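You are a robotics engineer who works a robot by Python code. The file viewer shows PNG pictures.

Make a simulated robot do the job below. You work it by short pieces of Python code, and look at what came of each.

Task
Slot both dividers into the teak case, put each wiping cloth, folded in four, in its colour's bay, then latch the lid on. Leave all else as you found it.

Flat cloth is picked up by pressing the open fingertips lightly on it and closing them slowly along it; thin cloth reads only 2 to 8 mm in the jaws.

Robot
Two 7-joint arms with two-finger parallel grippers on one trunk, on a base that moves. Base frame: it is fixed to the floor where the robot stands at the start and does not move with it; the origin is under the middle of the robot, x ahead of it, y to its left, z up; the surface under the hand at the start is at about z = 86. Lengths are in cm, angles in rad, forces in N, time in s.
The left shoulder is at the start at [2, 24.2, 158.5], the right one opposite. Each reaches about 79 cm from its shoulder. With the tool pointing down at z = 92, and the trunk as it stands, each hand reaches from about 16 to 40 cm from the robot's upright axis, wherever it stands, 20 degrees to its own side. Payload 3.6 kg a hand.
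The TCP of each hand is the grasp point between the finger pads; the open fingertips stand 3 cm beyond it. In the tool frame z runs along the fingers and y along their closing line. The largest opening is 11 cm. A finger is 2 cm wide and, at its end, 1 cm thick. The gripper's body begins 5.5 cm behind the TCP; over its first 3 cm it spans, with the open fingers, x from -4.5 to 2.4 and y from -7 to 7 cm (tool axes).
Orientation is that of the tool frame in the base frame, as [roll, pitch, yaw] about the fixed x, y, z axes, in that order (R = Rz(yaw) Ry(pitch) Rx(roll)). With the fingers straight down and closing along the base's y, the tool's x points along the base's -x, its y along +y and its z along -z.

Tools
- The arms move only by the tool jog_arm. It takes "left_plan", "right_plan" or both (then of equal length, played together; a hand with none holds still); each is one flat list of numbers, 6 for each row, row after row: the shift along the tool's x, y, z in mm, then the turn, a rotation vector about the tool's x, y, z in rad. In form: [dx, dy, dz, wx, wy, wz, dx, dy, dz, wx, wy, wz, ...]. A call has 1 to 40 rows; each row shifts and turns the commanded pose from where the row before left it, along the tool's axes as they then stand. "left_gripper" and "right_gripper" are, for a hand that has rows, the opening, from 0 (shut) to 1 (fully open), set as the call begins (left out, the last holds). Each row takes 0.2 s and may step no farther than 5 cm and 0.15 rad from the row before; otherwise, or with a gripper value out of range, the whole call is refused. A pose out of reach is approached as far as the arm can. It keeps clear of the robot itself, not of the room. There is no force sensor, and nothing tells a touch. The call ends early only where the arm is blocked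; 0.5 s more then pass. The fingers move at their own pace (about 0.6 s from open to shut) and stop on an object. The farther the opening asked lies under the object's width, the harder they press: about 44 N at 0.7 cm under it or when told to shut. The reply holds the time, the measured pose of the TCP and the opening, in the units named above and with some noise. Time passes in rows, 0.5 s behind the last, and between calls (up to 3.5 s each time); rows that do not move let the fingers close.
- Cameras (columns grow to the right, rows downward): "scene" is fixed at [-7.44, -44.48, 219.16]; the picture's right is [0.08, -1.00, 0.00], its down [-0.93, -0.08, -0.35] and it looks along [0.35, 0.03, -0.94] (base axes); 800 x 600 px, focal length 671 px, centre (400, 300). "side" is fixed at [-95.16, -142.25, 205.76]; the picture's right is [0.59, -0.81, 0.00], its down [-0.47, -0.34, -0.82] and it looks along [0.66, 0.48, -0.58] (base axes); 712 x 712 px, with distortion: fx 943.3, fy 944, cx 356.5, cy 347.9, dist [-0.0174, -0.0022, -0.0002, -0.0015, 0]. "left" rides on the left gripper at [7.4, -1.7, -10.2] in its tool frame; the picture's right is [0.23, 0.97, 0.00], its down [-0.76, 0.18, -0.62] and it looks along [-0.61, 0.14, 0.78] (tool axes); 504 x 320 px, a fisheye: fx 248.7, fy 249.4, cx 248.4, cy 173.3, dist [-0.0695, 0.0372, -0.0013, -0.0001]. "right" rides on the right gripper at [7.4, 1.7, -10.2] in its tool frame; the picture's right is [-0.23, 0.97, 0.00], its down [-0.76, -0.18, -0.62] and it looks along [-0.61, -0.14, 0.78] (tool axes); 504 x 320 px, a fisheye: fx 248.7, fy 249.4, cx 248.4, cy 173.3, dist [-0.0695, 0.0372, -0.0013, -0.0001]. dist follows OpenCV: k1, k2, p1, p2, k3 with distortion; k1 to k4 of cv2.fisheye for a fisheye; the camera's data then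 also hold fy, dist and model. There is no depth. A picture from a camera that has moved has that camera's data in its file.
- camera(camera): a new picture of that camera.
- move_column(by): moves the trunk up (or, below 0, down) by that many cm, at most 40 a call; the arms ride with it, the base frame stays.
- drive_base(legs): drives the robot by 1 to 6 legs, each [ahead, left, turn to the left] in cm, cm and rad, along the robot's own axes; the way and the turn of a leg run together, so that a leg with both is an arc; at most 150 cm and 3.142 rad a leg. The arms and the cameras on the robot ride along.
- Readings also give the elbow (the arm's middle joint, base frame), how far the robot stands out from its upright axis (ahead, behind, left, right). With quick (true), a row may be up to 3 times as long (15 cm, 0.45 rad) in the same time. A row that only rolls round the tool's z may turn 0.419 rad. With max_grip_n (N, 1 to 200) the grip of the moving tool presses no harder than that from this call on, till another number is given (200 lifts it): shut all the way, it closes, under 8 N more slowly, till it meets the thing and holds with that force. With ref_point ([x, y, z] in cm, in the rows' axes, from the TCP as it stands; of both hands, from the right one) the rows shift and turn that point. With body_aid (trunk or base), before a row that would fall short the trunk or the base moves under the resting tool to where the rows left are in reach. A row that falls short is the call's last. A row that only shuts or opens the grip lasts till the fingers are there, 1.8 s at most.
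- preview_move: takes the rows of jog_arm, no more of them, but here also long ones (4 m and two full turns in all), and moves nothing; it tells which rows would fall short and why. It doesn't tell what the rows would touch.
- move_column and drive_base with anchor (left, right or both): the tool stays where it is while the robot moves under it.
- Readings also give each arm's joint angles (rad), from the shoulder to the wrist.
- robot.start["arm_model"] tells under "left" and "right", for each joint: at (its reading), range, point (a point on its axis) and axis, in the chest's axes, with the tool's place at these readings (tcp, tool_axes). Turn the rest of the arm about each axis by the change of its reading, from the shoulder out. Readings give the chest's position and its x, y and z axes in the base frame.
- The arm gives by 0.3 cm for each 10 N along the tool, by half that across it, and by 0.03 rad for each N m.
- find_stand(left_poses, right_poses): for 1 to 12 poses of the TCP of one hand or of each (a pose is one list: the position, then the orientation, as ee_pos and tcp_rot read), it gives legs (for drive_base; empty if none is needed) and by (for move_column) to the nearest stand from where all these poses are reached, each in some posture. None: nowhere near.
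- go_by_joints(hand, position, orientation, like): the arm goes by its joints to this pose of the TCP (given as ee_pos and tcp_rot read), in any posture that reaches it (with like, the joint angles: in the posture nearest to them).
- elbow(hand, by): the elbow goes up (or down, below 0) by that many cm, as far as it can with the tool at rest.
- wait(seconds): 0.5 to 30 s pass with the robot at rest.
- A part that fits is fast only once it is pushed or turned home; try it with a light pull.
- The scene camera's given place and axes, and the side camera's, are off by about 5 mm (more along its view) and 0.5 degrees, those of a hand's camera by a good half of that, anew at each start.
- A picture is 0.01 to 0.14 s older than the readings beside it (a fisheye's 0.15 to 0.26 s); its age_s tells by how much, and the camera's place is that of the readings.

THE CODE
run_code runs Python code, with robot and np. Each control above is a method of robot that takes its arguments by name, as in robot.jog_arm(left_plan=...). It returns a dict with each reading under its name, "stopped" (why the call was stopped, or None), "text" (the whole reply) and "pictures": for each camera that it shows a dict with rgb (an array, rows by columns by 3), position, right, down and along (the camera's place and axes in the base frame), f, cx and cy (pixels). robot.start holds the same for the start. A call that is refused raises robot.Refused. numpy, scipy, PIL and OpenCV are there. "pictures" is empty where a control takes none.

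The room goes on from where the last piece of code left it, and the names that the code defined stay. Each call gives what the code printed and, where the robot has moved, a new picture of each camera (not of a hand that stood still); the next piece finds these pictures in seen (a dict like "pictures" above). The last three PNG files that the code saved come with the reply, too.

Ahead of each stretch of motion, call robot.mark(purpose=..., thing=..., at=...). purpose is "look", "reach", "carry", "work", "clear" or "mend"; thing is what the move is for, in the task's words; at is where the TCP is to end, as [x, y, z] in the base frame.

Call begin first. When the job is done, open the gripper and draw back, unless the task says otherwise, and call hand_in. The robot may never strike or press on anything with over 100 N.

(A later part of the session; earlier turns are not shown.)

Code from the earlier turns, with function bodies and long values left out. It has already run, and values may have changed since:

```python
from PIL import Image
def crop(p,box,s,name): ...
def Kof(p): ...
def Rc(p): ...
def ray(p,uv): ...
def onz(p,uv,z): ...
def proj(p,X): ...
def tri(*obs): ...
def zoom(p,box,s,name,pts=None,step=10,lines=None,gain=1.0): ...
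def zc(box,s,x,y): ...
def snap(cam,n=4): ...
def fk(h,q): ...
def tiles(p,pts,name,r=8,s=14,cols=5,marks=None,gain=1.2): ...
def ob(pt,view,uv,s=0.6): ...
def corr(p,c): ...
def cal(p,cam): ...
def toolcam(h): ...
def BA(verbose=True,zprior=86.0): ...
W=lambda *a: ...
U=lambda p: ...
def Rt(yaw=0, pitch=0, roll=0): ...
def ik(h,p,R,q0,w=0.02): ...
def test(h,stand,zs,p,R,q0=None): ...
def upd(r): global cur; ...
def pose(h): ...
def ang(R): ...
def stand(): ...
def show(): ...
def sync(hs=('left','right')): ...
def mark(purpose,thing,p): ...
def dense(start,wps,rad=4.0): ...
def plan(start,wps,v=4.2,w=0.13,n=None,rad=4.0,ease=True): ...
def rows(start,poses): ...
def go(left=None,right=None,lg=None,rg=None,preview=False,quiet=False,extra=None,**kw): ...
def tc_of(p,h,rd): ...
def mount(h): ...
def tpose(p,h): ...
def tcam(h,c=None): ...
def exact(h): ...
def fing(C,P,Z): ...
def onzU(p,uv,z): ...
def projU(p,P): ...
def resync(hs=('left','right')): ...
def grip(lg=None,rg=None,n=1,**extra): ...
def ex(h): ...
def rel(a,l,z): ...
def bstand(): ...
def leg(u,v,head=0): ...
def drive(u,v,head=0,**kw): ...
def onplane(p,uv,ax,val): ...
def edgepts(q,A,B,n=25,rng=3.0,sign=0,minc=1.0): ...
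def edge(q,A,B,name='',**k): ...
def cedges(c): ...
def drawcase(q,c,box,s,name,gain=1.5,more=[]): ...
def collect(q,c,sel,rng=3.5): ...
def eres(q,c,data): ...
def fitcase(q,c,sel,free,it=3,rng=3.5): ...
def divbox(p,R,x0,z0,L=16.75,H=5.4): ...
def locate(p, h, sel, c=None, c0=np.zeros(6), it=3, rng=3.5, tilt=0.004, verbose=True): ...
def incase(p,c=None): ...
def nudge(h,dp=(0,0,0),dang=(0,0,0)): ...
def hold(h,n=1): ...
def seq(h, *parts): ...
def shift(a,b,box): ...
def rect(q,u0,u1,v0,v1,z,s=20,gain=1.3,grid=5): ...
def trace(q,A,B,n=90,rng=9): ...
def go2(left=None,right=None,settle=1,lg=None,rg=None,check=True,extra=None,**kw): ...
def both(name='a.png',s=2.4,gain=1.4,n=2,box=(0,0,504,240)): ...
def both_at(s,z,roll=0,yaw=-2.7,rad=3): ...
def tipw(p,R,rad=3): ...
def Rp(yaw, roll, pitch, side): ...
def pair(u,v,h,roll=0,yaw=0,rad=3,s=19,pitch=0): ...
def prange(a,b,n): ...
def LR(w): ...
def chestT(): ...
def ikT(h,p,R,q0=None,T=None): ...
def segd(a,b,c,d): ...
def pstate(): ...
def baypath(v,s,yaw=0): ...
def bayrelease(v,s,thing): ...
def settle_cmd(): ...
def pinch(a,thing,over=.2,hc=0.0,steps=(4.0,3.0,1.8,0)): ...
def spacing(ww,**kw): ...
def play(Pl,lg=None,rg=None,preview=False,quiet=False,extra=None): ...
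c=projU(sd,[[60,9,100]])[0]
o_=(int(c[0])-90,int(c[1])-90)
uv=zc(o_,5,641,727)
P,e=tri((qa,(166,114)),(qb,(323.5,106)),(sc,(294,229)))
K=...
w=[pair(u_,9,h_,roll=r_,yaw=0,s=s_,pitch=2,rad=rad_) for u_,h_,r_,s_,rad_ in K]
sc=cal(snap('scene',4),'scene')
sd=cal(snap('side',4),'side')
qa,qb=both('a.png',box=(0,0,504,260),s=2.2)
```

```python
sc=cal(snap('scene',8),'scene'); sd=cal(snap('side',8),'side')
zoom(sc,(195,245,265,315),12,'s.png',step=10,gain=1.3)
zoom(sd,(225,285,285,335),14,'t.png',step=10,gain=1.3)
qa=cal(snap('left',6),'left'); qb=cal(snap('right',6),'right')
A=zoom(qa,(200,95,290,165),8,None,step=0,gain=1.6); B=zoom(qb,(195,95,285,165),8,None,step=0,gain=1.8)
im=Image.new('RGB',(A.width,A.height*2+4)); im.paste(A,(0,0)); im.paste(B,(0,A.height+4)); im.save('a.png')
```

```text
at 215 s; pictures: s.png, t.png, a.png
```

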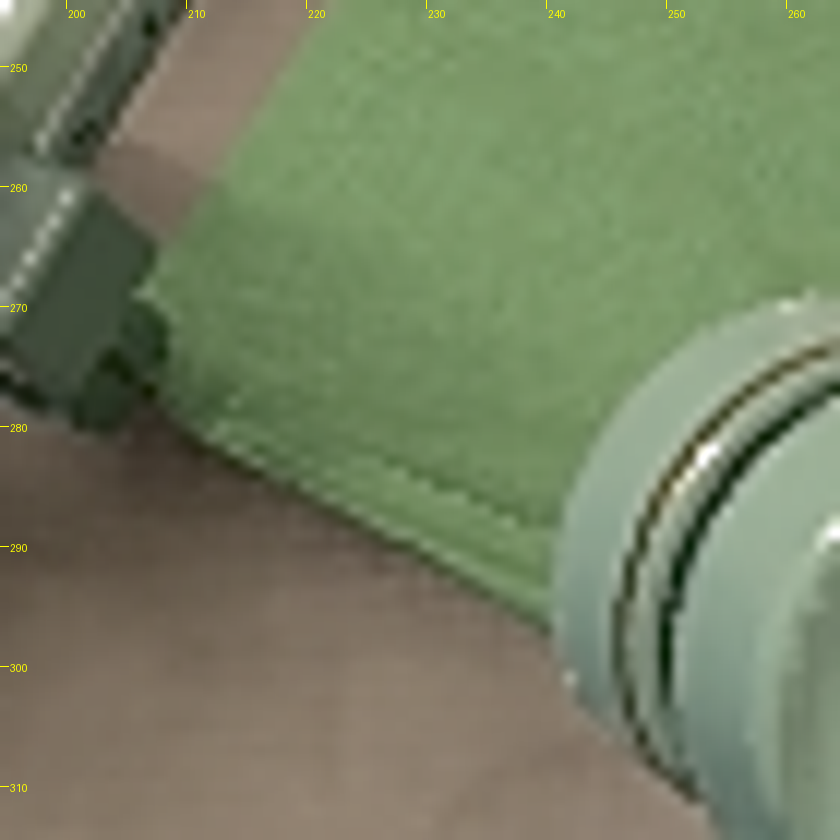

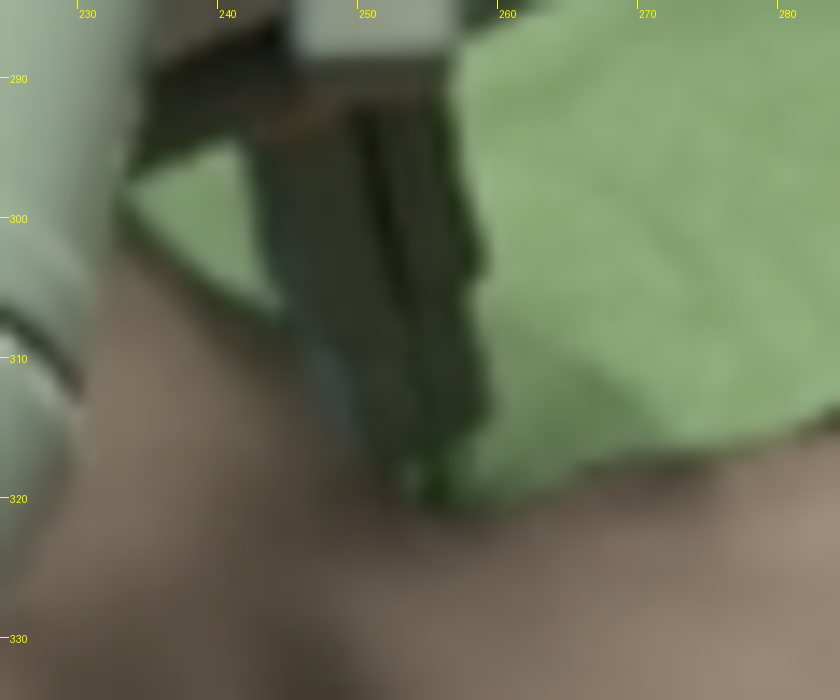

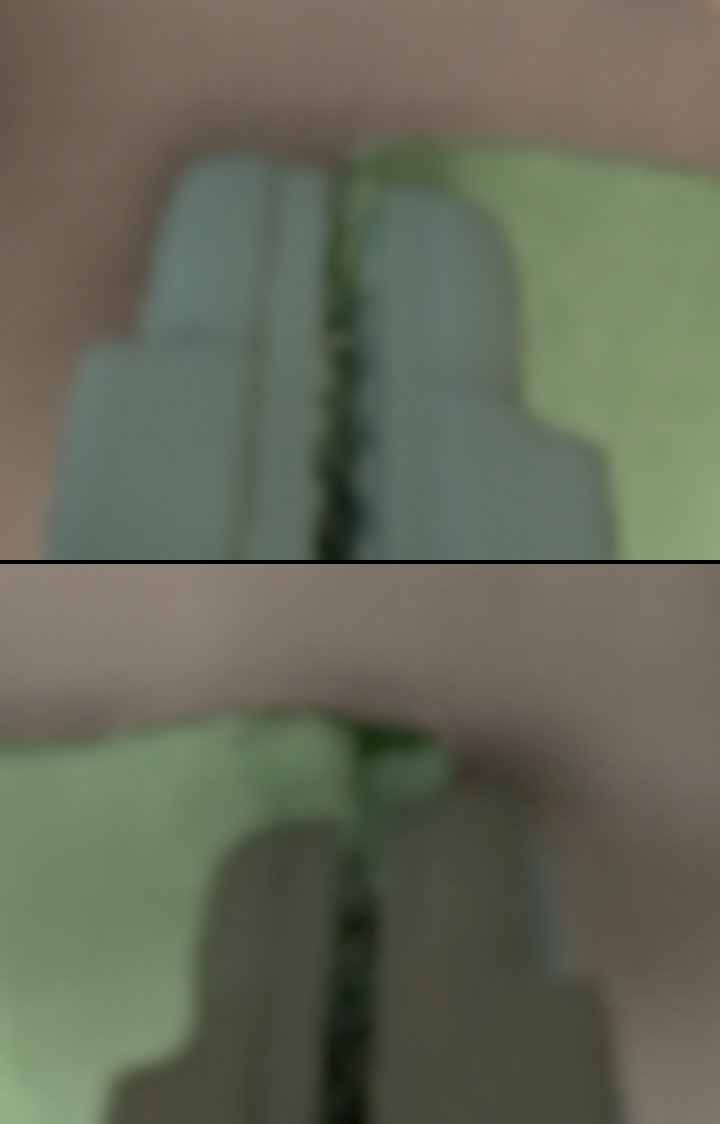

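```python
mark('mend','green cloth',(46,19,96))
play({h:hold(h) for h in('left','right')},lg=2.0,rg=2.0,quiet=True)
K=[(40.5,0.9,4,21.6,1),(37.6,0.9,-6,21.6,1),(37.8,4,-5,21.4,2),(49,8,0,20,0)]
w=[pair(u_,8.9 if i<3 else 8.4,h_,roll=r_,yaw=0,s=s_,pitch=2 if i<3 else 0,rad=rad_) for i,(u_,h_,r_,s_,rad_) in enumerate(K)]
go2(**LR(w),v=2.0,w=.1,settle=2)
sc=cal(snap('scene',5),'scene'); sd=cal(snap('side',5),'side')
rect(sc,32,70,-10,28,86.0,s=24,gain=1.6).save('s.png')
qa,qb=both('a.png',box=(0,0,504,260),s=2.2,n=3)
ims=[rect(q,32,68,-10,28,85.95,s=17,gain=1.5) for q in (qa,qb)]
im=Image.new('RGB',(ims[0].width*2+4,ims[0].height)); im.paste(ims[0],(0,0)); im.paste(ims[1],(ims[0].width+4,0)); im.save('b.png')
```

```text
left exact [48.82 18.36 97.23] [-90.2   -0.2    0.04] vs cmd [-0.18 -0.04  0.03]
   width 2.04
right exact [49.15 -1.75 97.03] [89.95 -0.01 -0.05] vs cmd [ 0.15 -0.15 -0.17]
   width 2.0
at 219 s; pictures: scene, right, left, side, s.png, a.png, b.png
```

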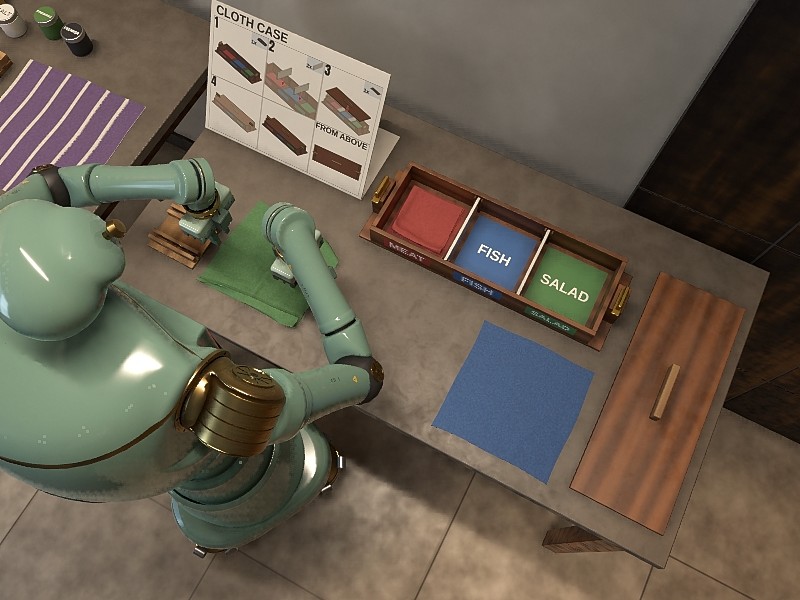

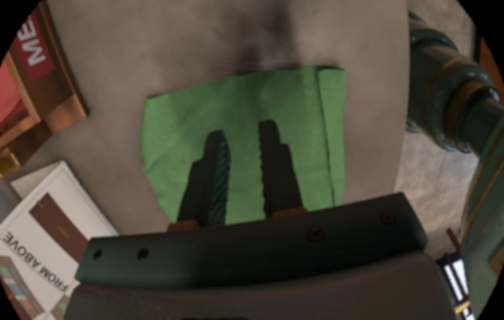

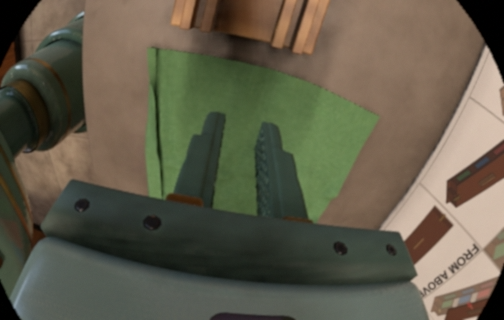

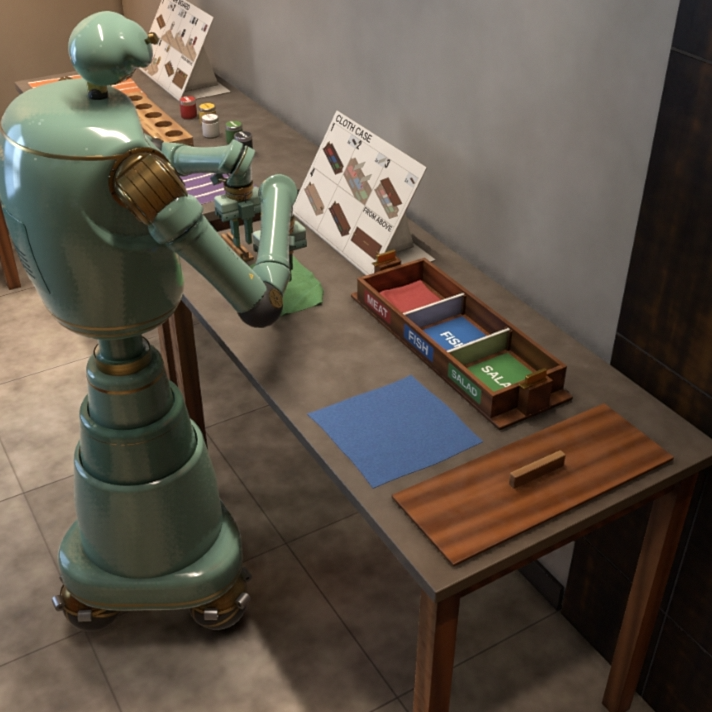

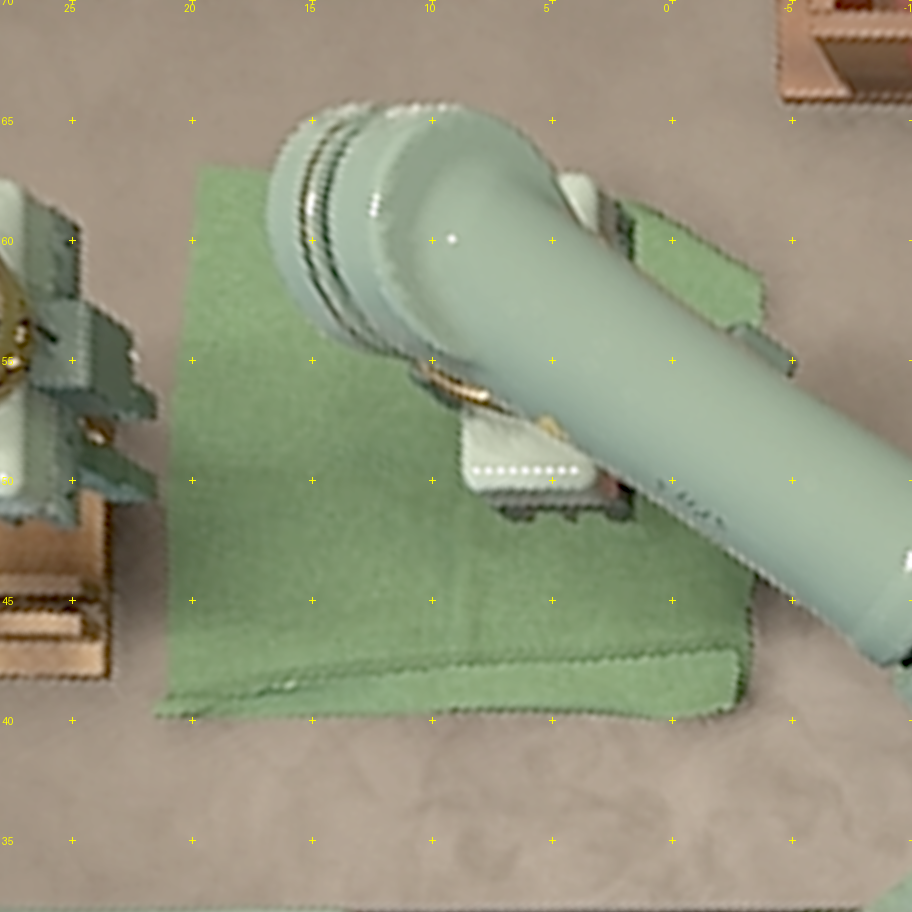

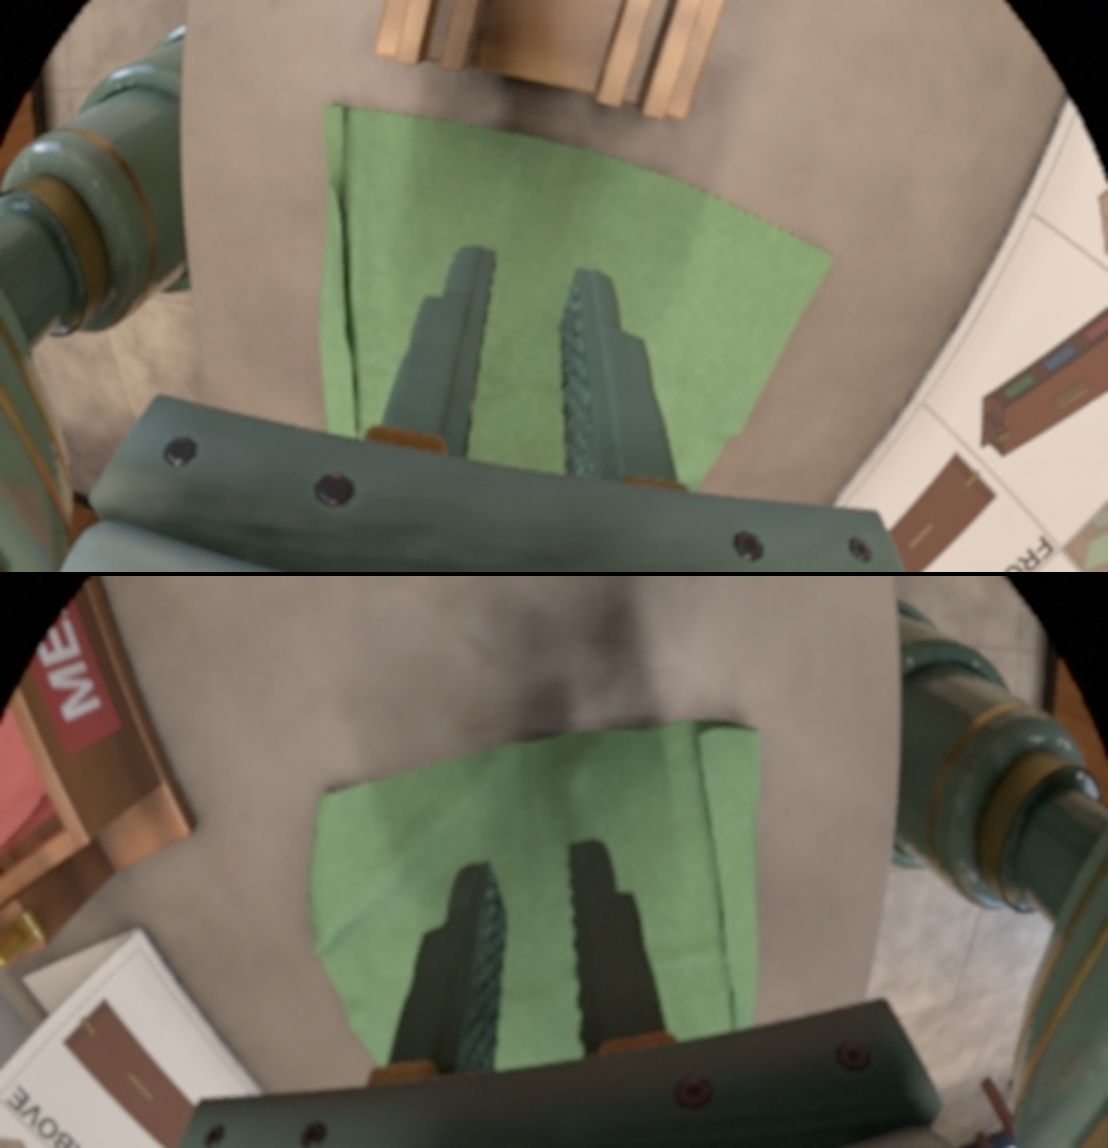

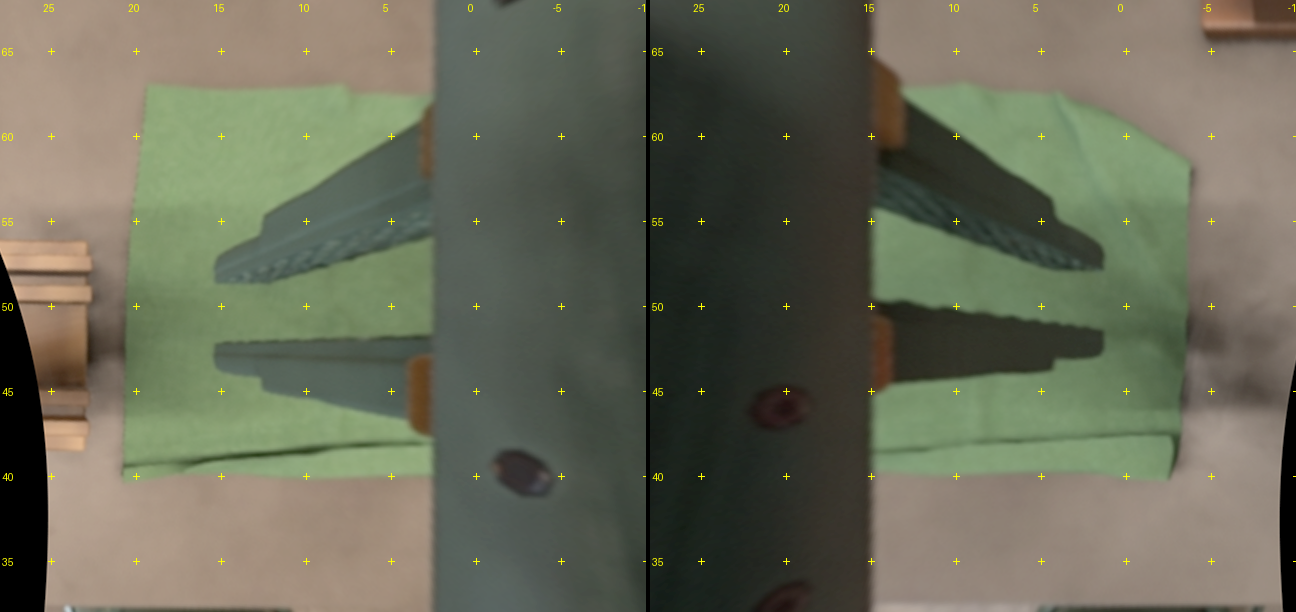

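```python
settle_cmd()
g0=dict(u=50.2,v=8.45,h=0,roll=0,yaw=-1.5,s=19.0,pitch=0)
pinch(g0,'green cloth',hc=-.05)
qa,qb=both('a.png',box=(0,0,504,260),s=2.2,n=2)
```

```text
left exact [50.48 18.01 89.91] [-91.12  -0.15  -0.21] vs cmd [0.03 0.07 0.06]
   width 5.05
right exact [49.79 -0.97 89.77] [88.54 -0.05 -0.13] vs cmd [-0.16  0.07 -0.08]
   width 4.99
left exact [50.54 17.87 89.11] [-91.59   0.07   0.04] vs cmd [ 0.1  -0.07  0.16]
   width 5.05
right exact [50.08 -1.11 89.16] [88.47  0.1   0.06] vs cmd [ 0.13 -0.07  0.21]
   width 4.99
left exact [50.38 17.7  89.08] [-91.69   0.18  -0.2 ] vs cmd [-0.07 -0.25  0.13]
right exact [49.98 -1.11 89.21] [88.43  0.25  0.19] vs cmd [ 0.03 -0.07  0.26]
0.27 0.23 228.2
at 228 s; pictures: scene, right, left, side, a.png
```

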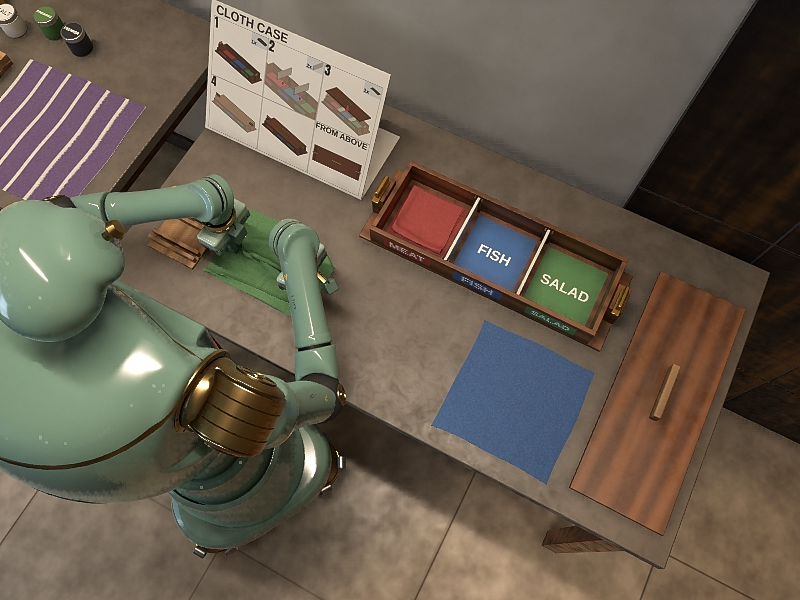

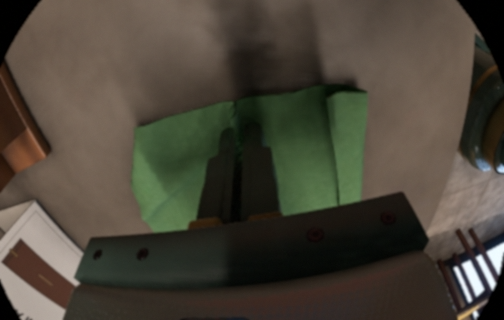

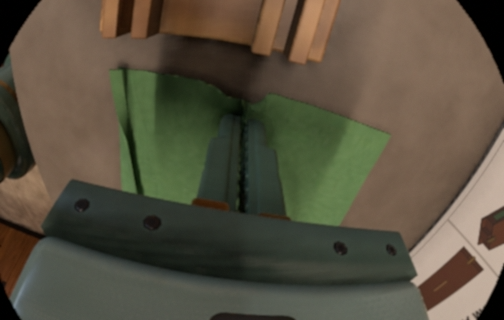

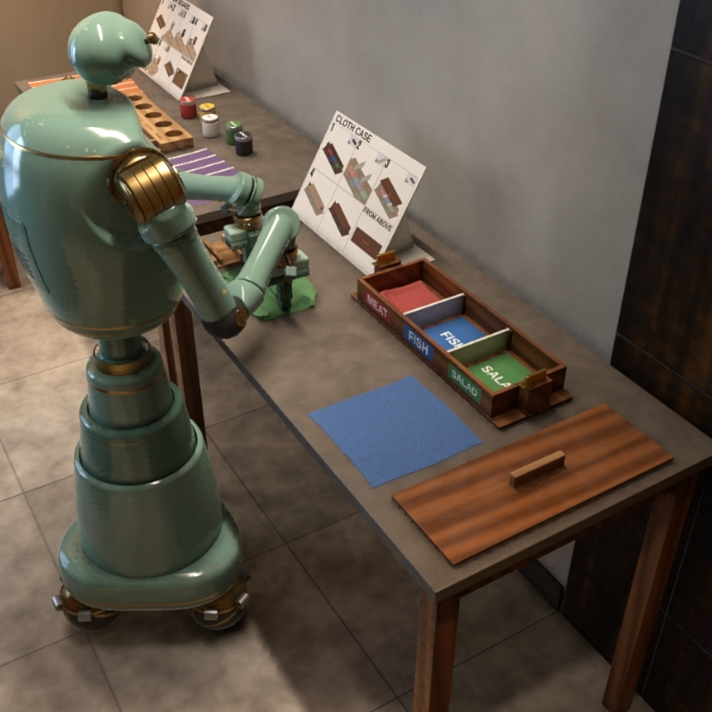

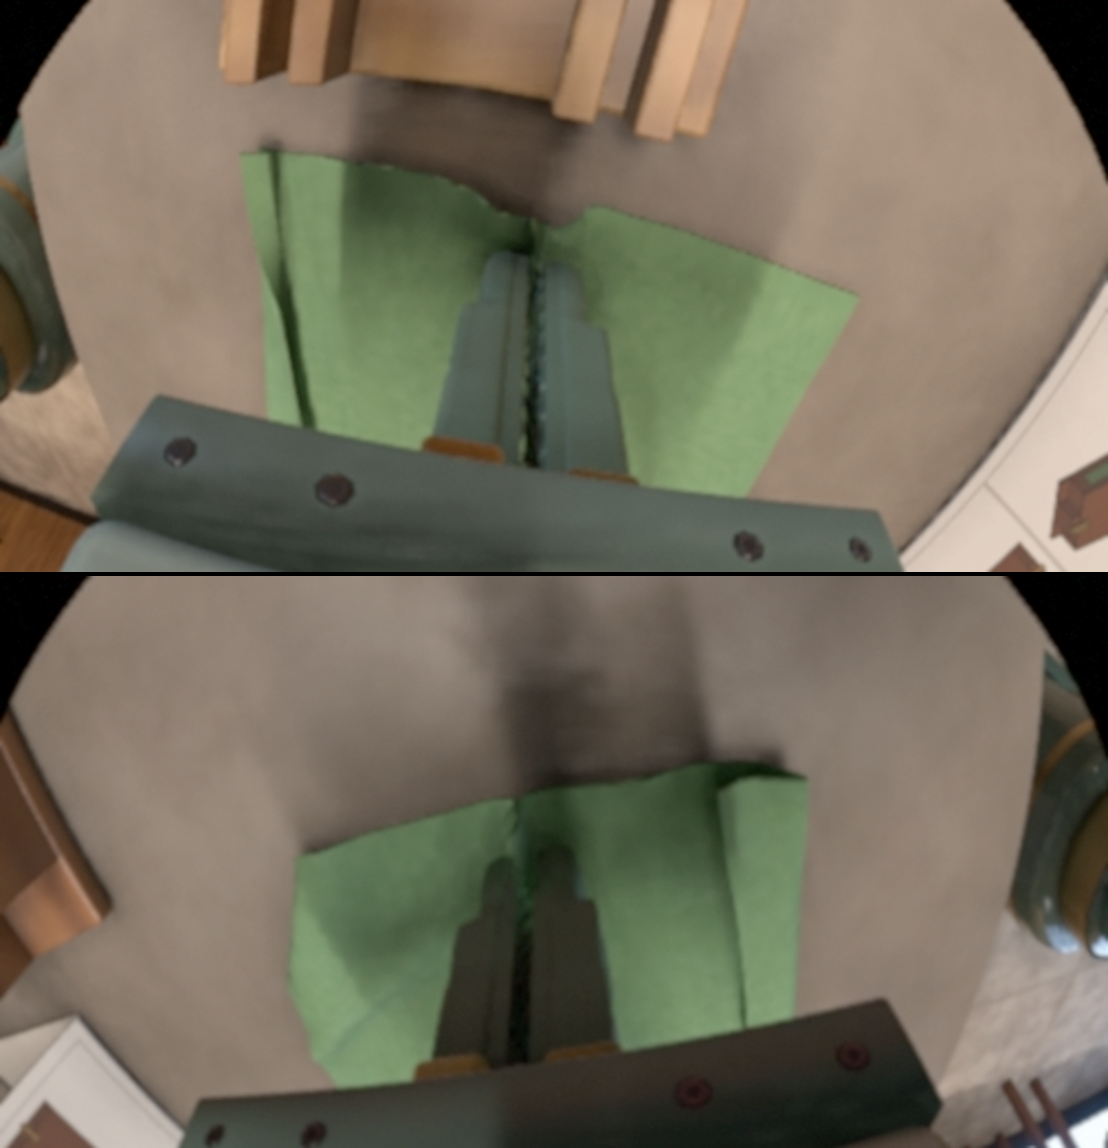

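```python
g1={**g0,'u':52.5,'h':8.5,'s':19.2}; g2={**g0,'u':59.5,'h':13.2,'yaw':0,'s':19.2}
mark('work','green cloth',pair(**g2)[0][0])
go2(**LR([pair(**g1),pair(**g2)]),v=2.4,settle=3)
sc=cal(snap('scene',5),'scene'); sd=cal(snap('side',5),'side')
c=projU(sd,[[59,8,94]])[0]; zoom(sd,(int(c[0])-70,int(c[1])-60,int(c[0])+70,int(c[1])+60),7,'t.png',step=10,gain=1.4)
c=projU(sc,[[59,8,94]])[0]; zoom(sc,(int(c[0])-80,int(c[1])-60,int(c[0])+80,int(c[1])+60),7,'s.png',step=10,gain=1.4)
qa,qb=both('a.png',box=(130,20,380,220),s=3.2,n=3,gain=1.7)
```

```text
left exact [ 59.63  17.97 102.19] [-90.15   0.33   0.18] vs cmd [ 0.13 -0.08 -0.21]
   width 0.27
right exact [ 59.49  -1.21 102.47] [90.28  0.13  0.03] vs cmd [-0.01 -0.06  0.07]
   width 0.23
at 231 s; pictures: scene, right, left, side, t.png, s.png, a.png
```

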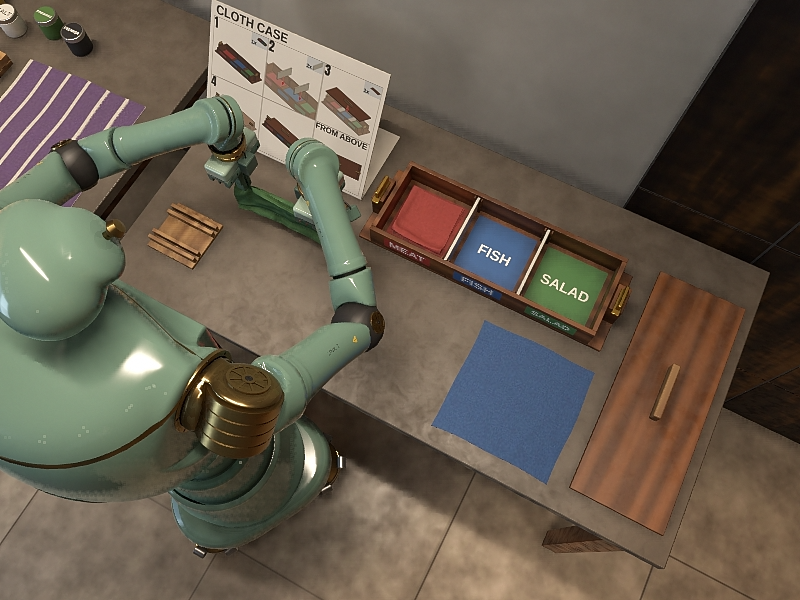

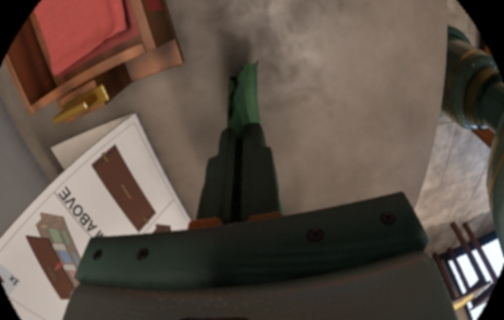

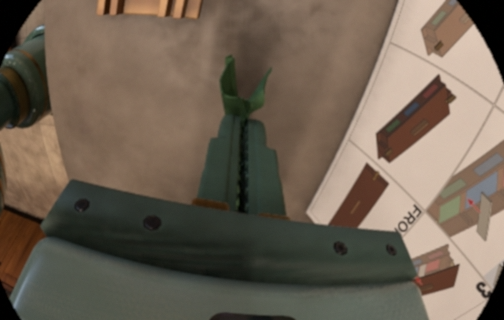

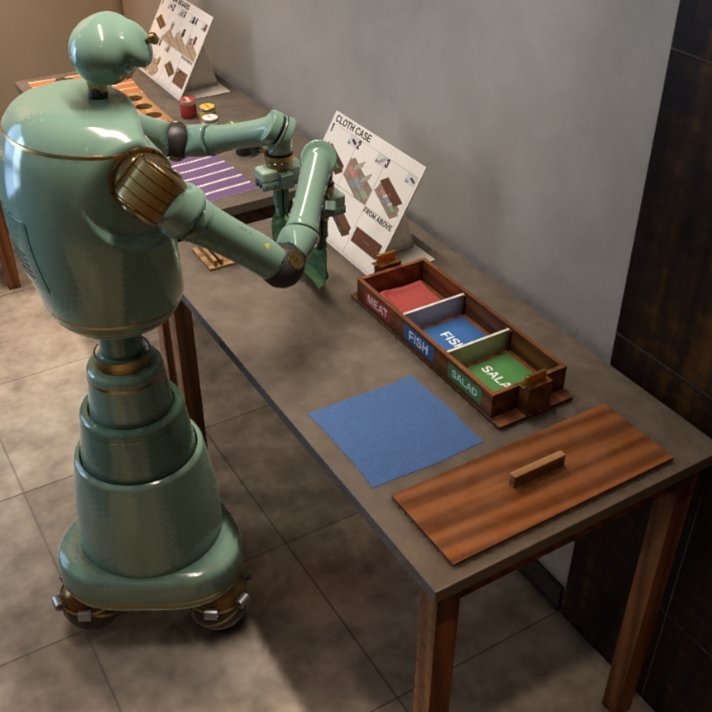

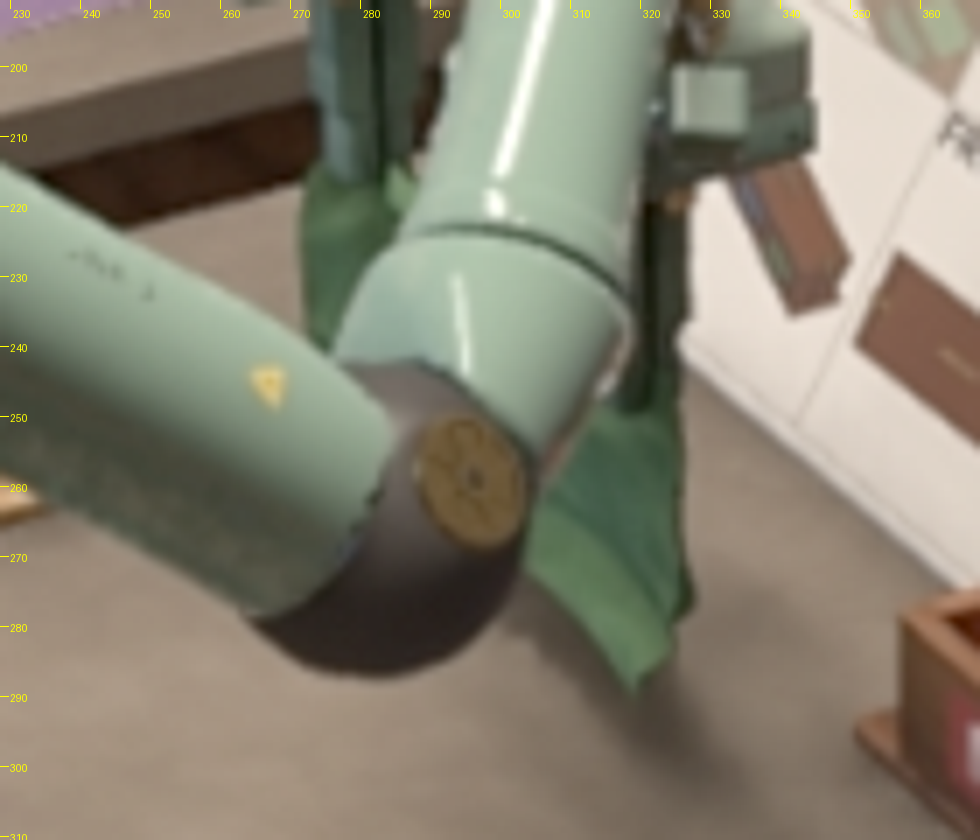

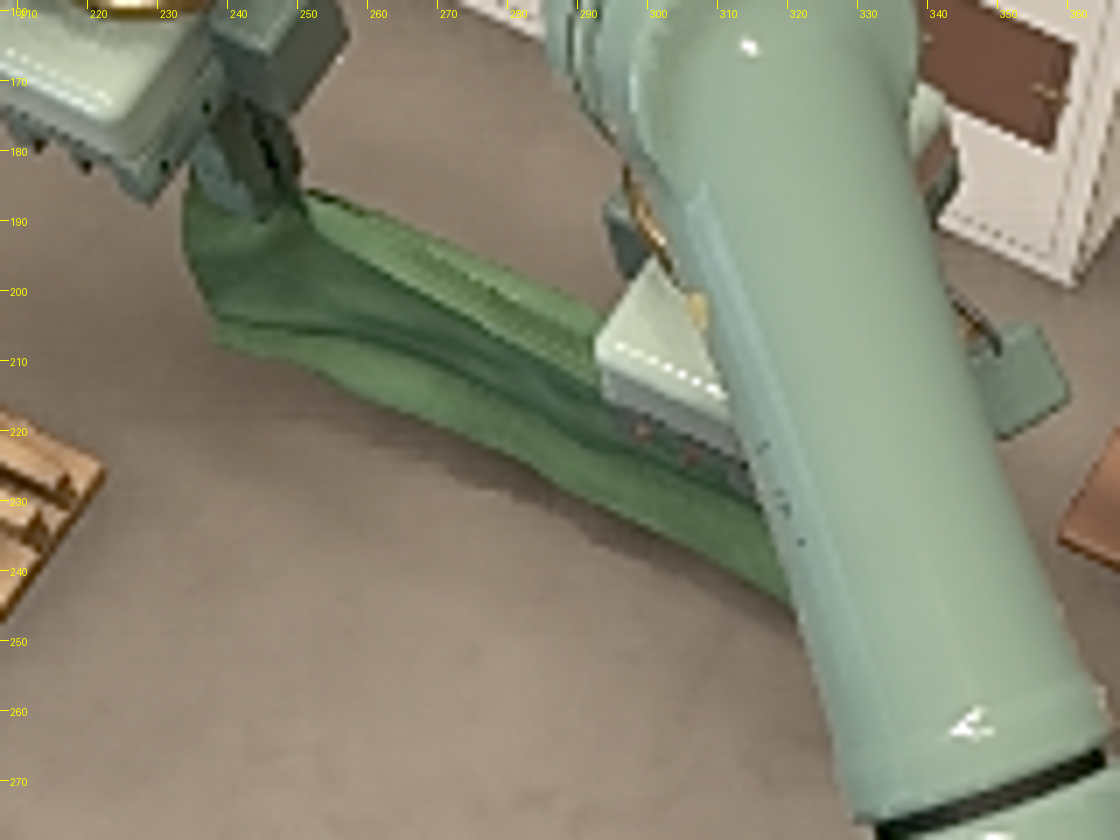

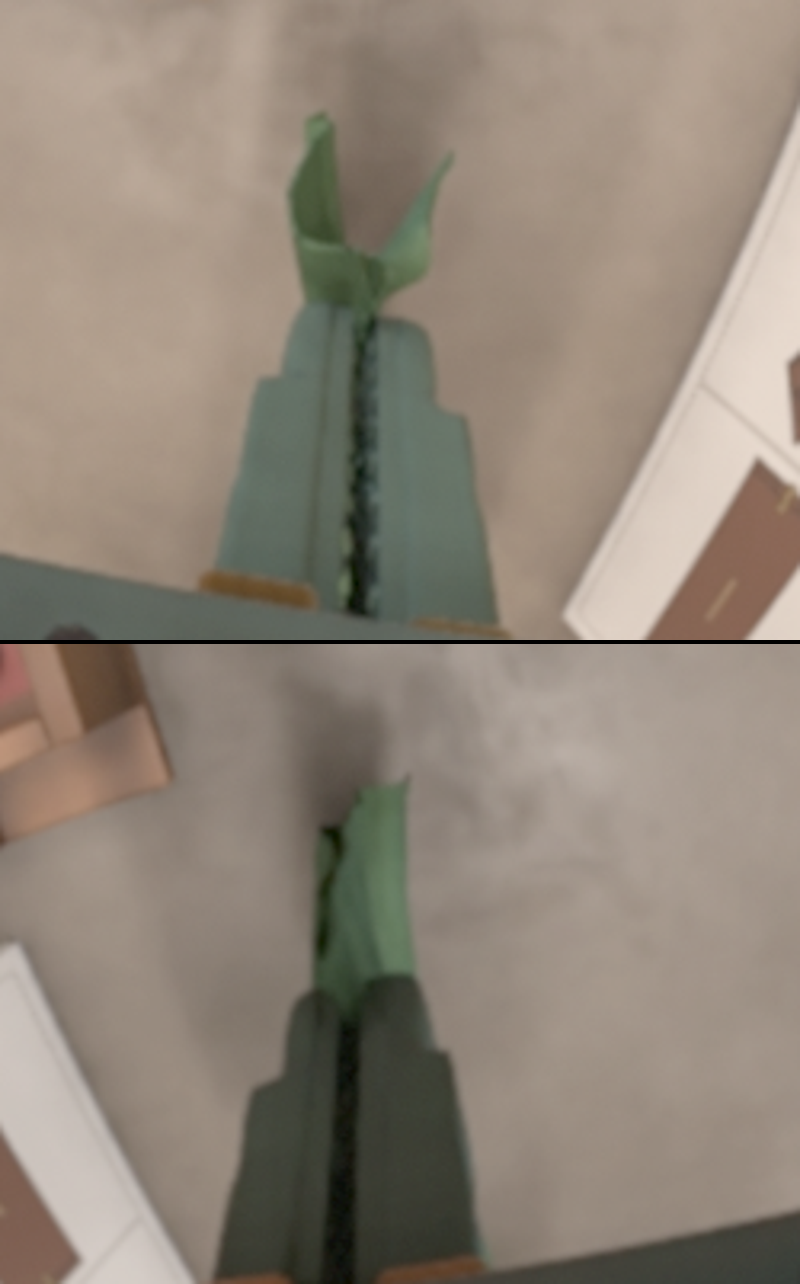

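```python
mark('mend','green cloth',pair(**g2)[0][0])
us=[(57,14),(61.5,14.6),(56.7,14),(61.5,14.6),(56.7,14),(59.5,13.6),(59.5,13.6),(59.5,13.6),(59.5,13.6),(59.5,13.6)]
P_=[pair(**{**g2,'u':u_,'h':h_}) for u_,h_ in us]
Pl={'left':[(a[0],a[1]) for a,b in P_],'right':[(b[0],b[1]) for a,b in P_]}
play(Pl)
sc=cal(snap('scene',5),'scene'); sd=cal(snap('side',5),'side')
c=projU(sd,[[59,8,94]])[0]; zoom(sd,(int(c[0])-70,int(c[1])-60,int(c[0])+70,int(c[1])+60),7,'t.png',step=10,gain=1.4)
qa,qb=both('a.png',box=(170,30,320,150),s=5,n=4,gain=1.9)
```

```text
left at [ 59.72  18.3  102.71] [-90.26   0.46   0.26] err [ 0.22  0.25 -0.09] w 0.27
right at [ 59.49  -1.05 103.05] [90.46  0.29  0.09] err [-0.01  0.1   0.25] w 0.23
at 235 s; pictures: scene, right, left, side, t.png, a.png
```

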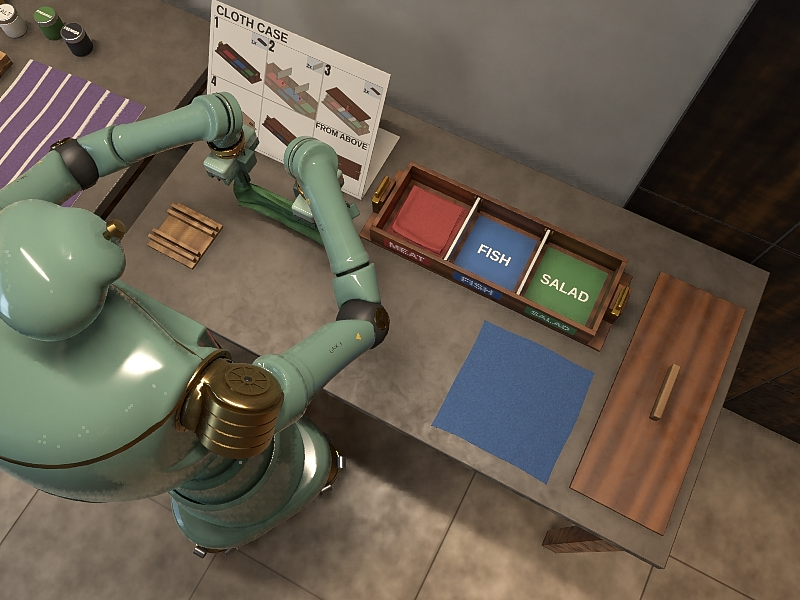

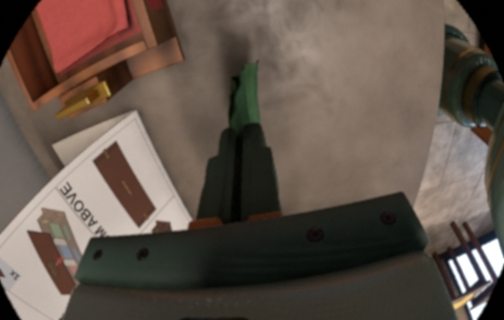

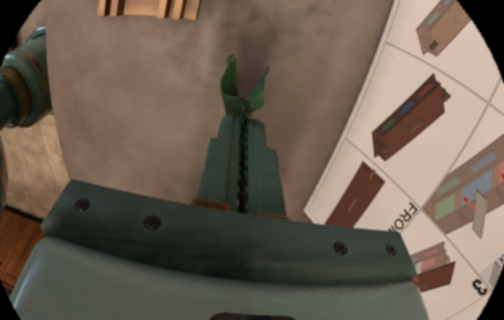

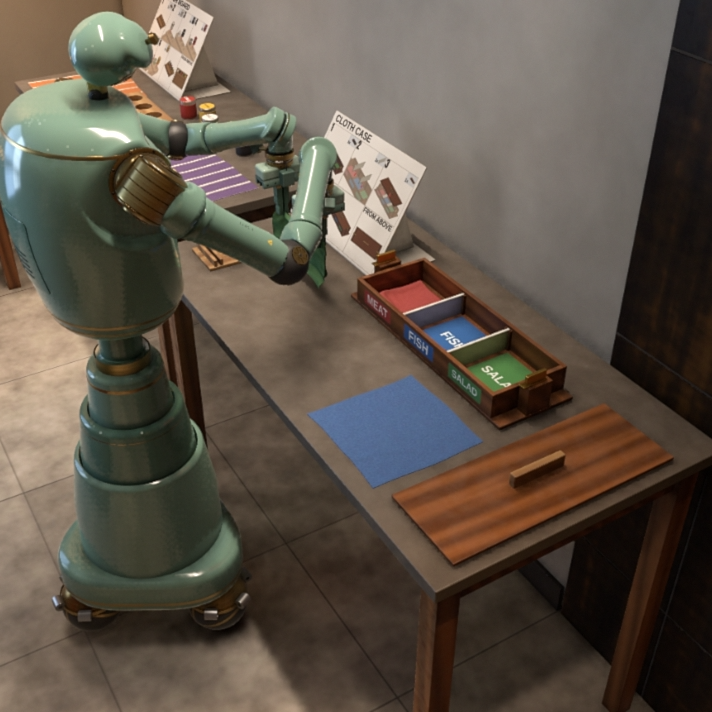

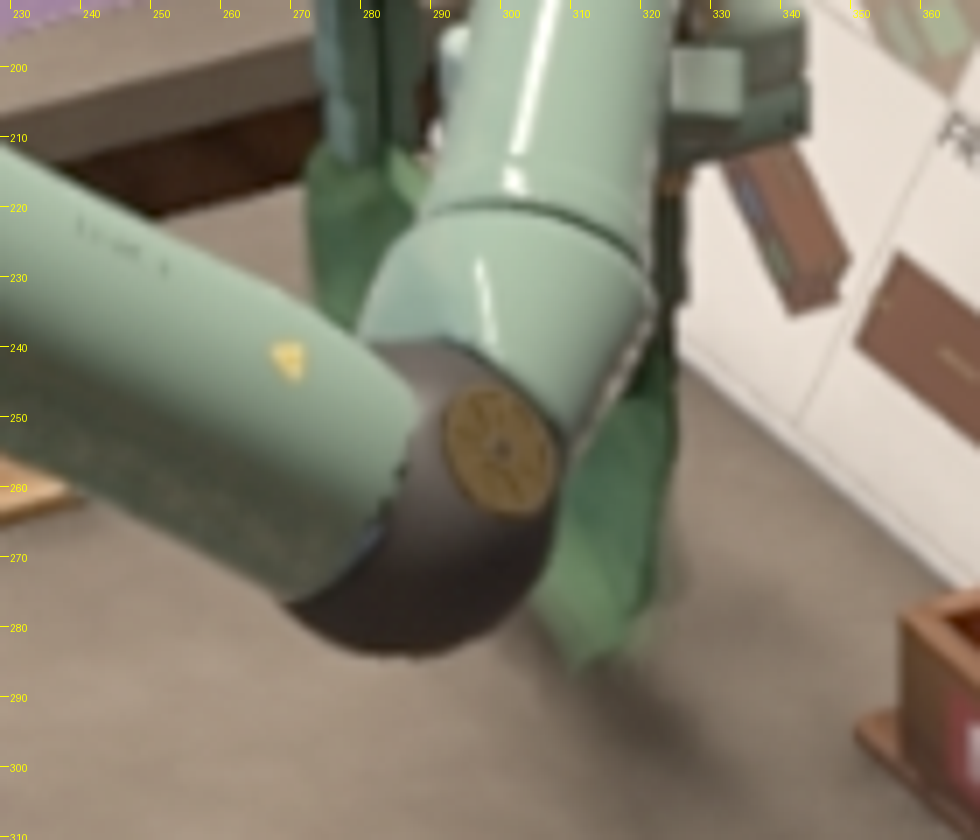

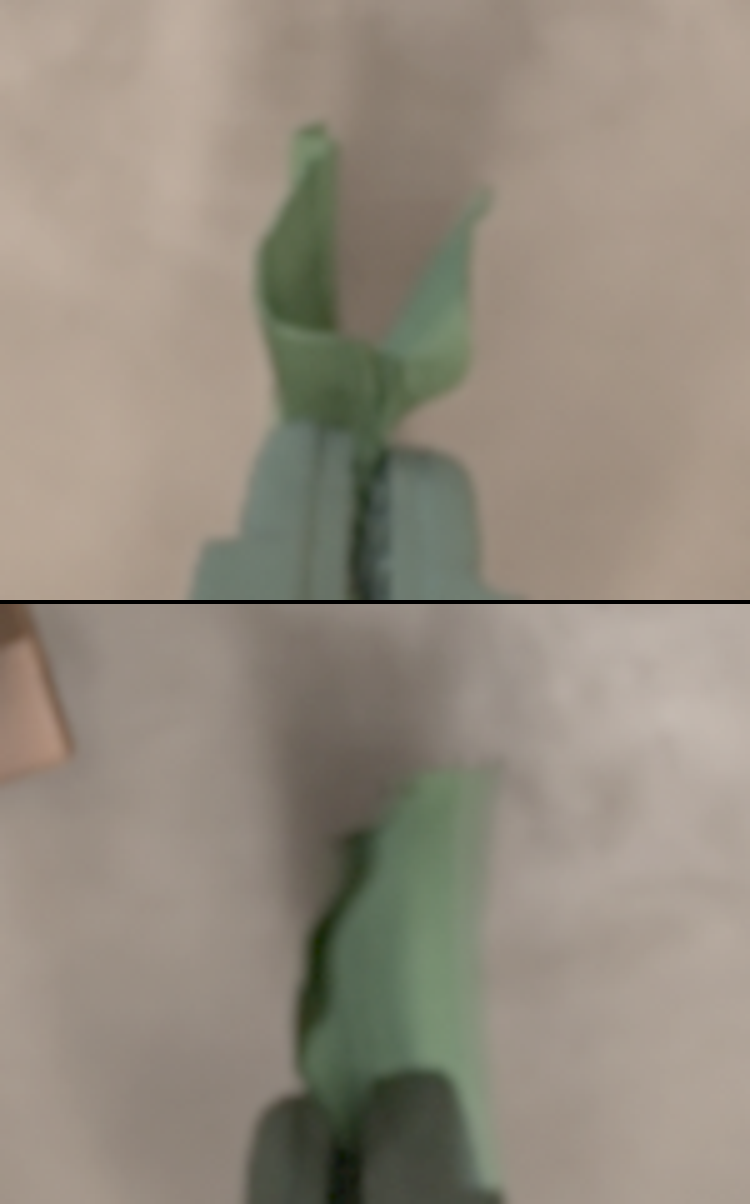

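```python
qa,qb=both('a.png',box=(170,30,320,150),s=5,n=5,gain=1.9)
sd=cal(snap('side',5),'side')
c=projU(sd,[[59,8,94]])[0]; zoom(sd,(295,235,345,300),14,'t.png',step=10,gain=1.6)
def onv(q,uv,v):
    o=U(q['position']); d=U(ray(q,uv)[0]); return o+d*(v-o[1])/d[1]
print(onv(qb,(258,60),-3.7),onv(qb,(235,77),-3.7),onv(qa,(231,54),20.6),onv(qa,(271,67),20.6))
```

```text
[57.67 -3.7  91.46] [59.52 -3.7  95.62] [58.14 20.6  90.55] [61.64 20.6  92.3 ]
at 236 s; pictures: a.png, t.png
```

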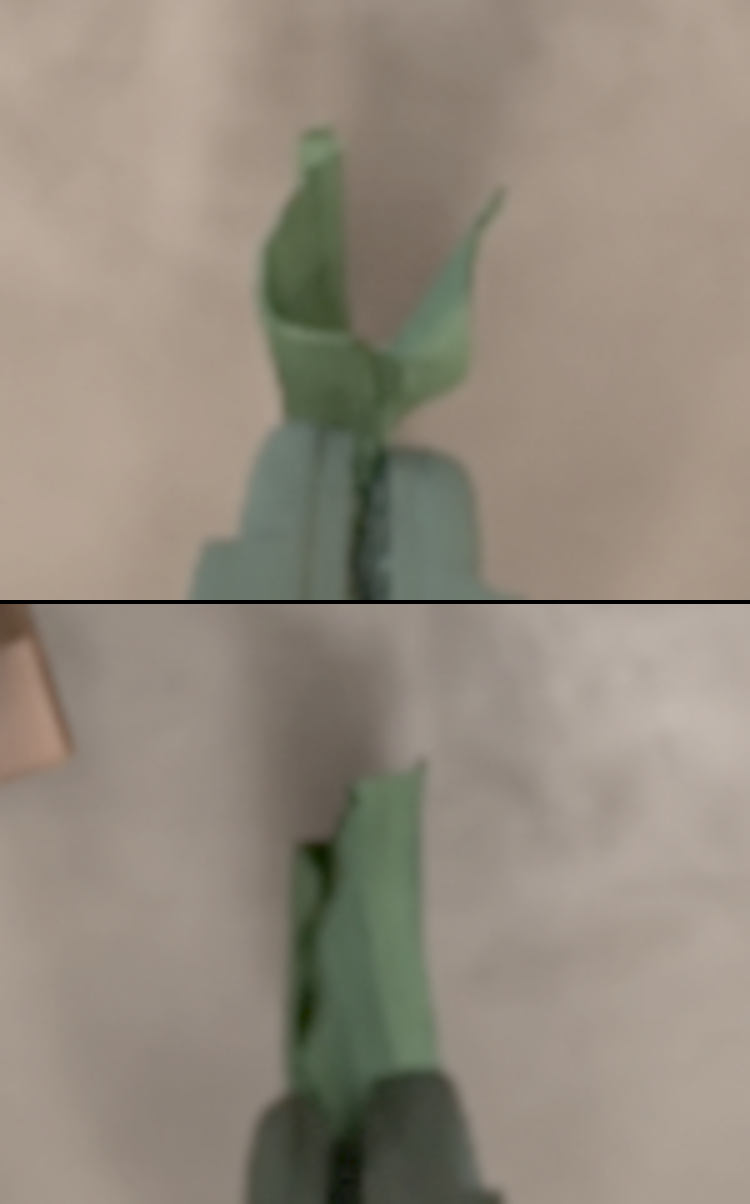

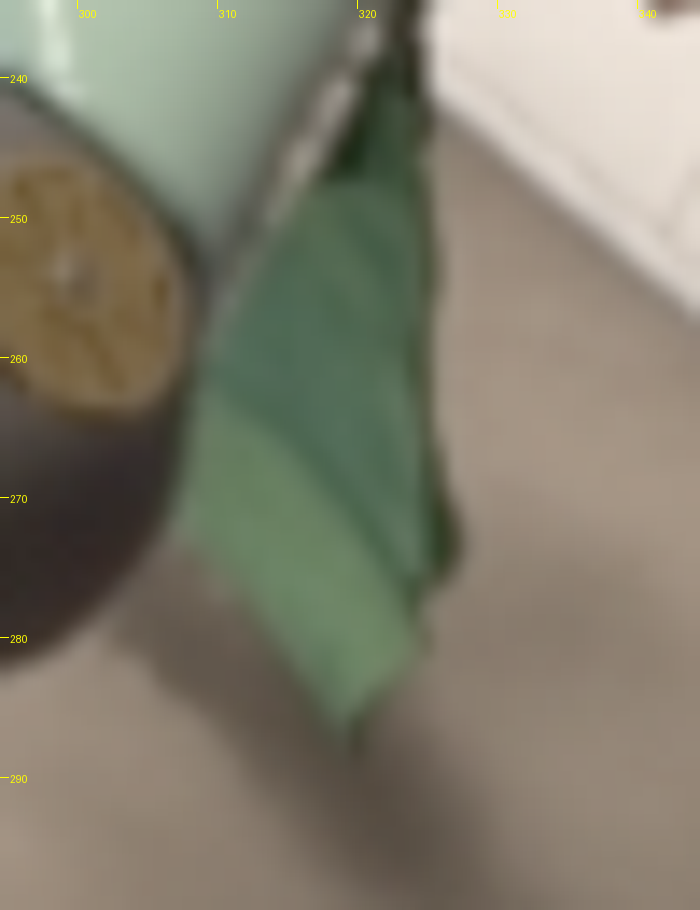

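```python
K=[(43,13.0,0,2.0),(41.5,11.6,0,1.0),(44,10.0,-4,2),(47,8.0,-10,3),(54.0,1.3,-26,0)]
w=[pair(u_,8.45,h_,roll=r_,yaw=0,s=19.2,pitch=0,rad=rad_) for u_,h_,r_,rad_ in K]
w2=[pair(56.6,8.45,2.2,roll=-18,s=19.2,rad=1.5),pair(55,8.45,7,roll=-3,s=19.2)]
go(**LR(w+w2),preview=True,v=2.0)
for a_ in (w[-1],):
    print(a_[0][0],a_[1][0])
```

```text
23 rows: every row is in reach
[55.4  18.05 90.18] [55.4  -1.15 90.18]
at 236 s; pictures: scene, side
```

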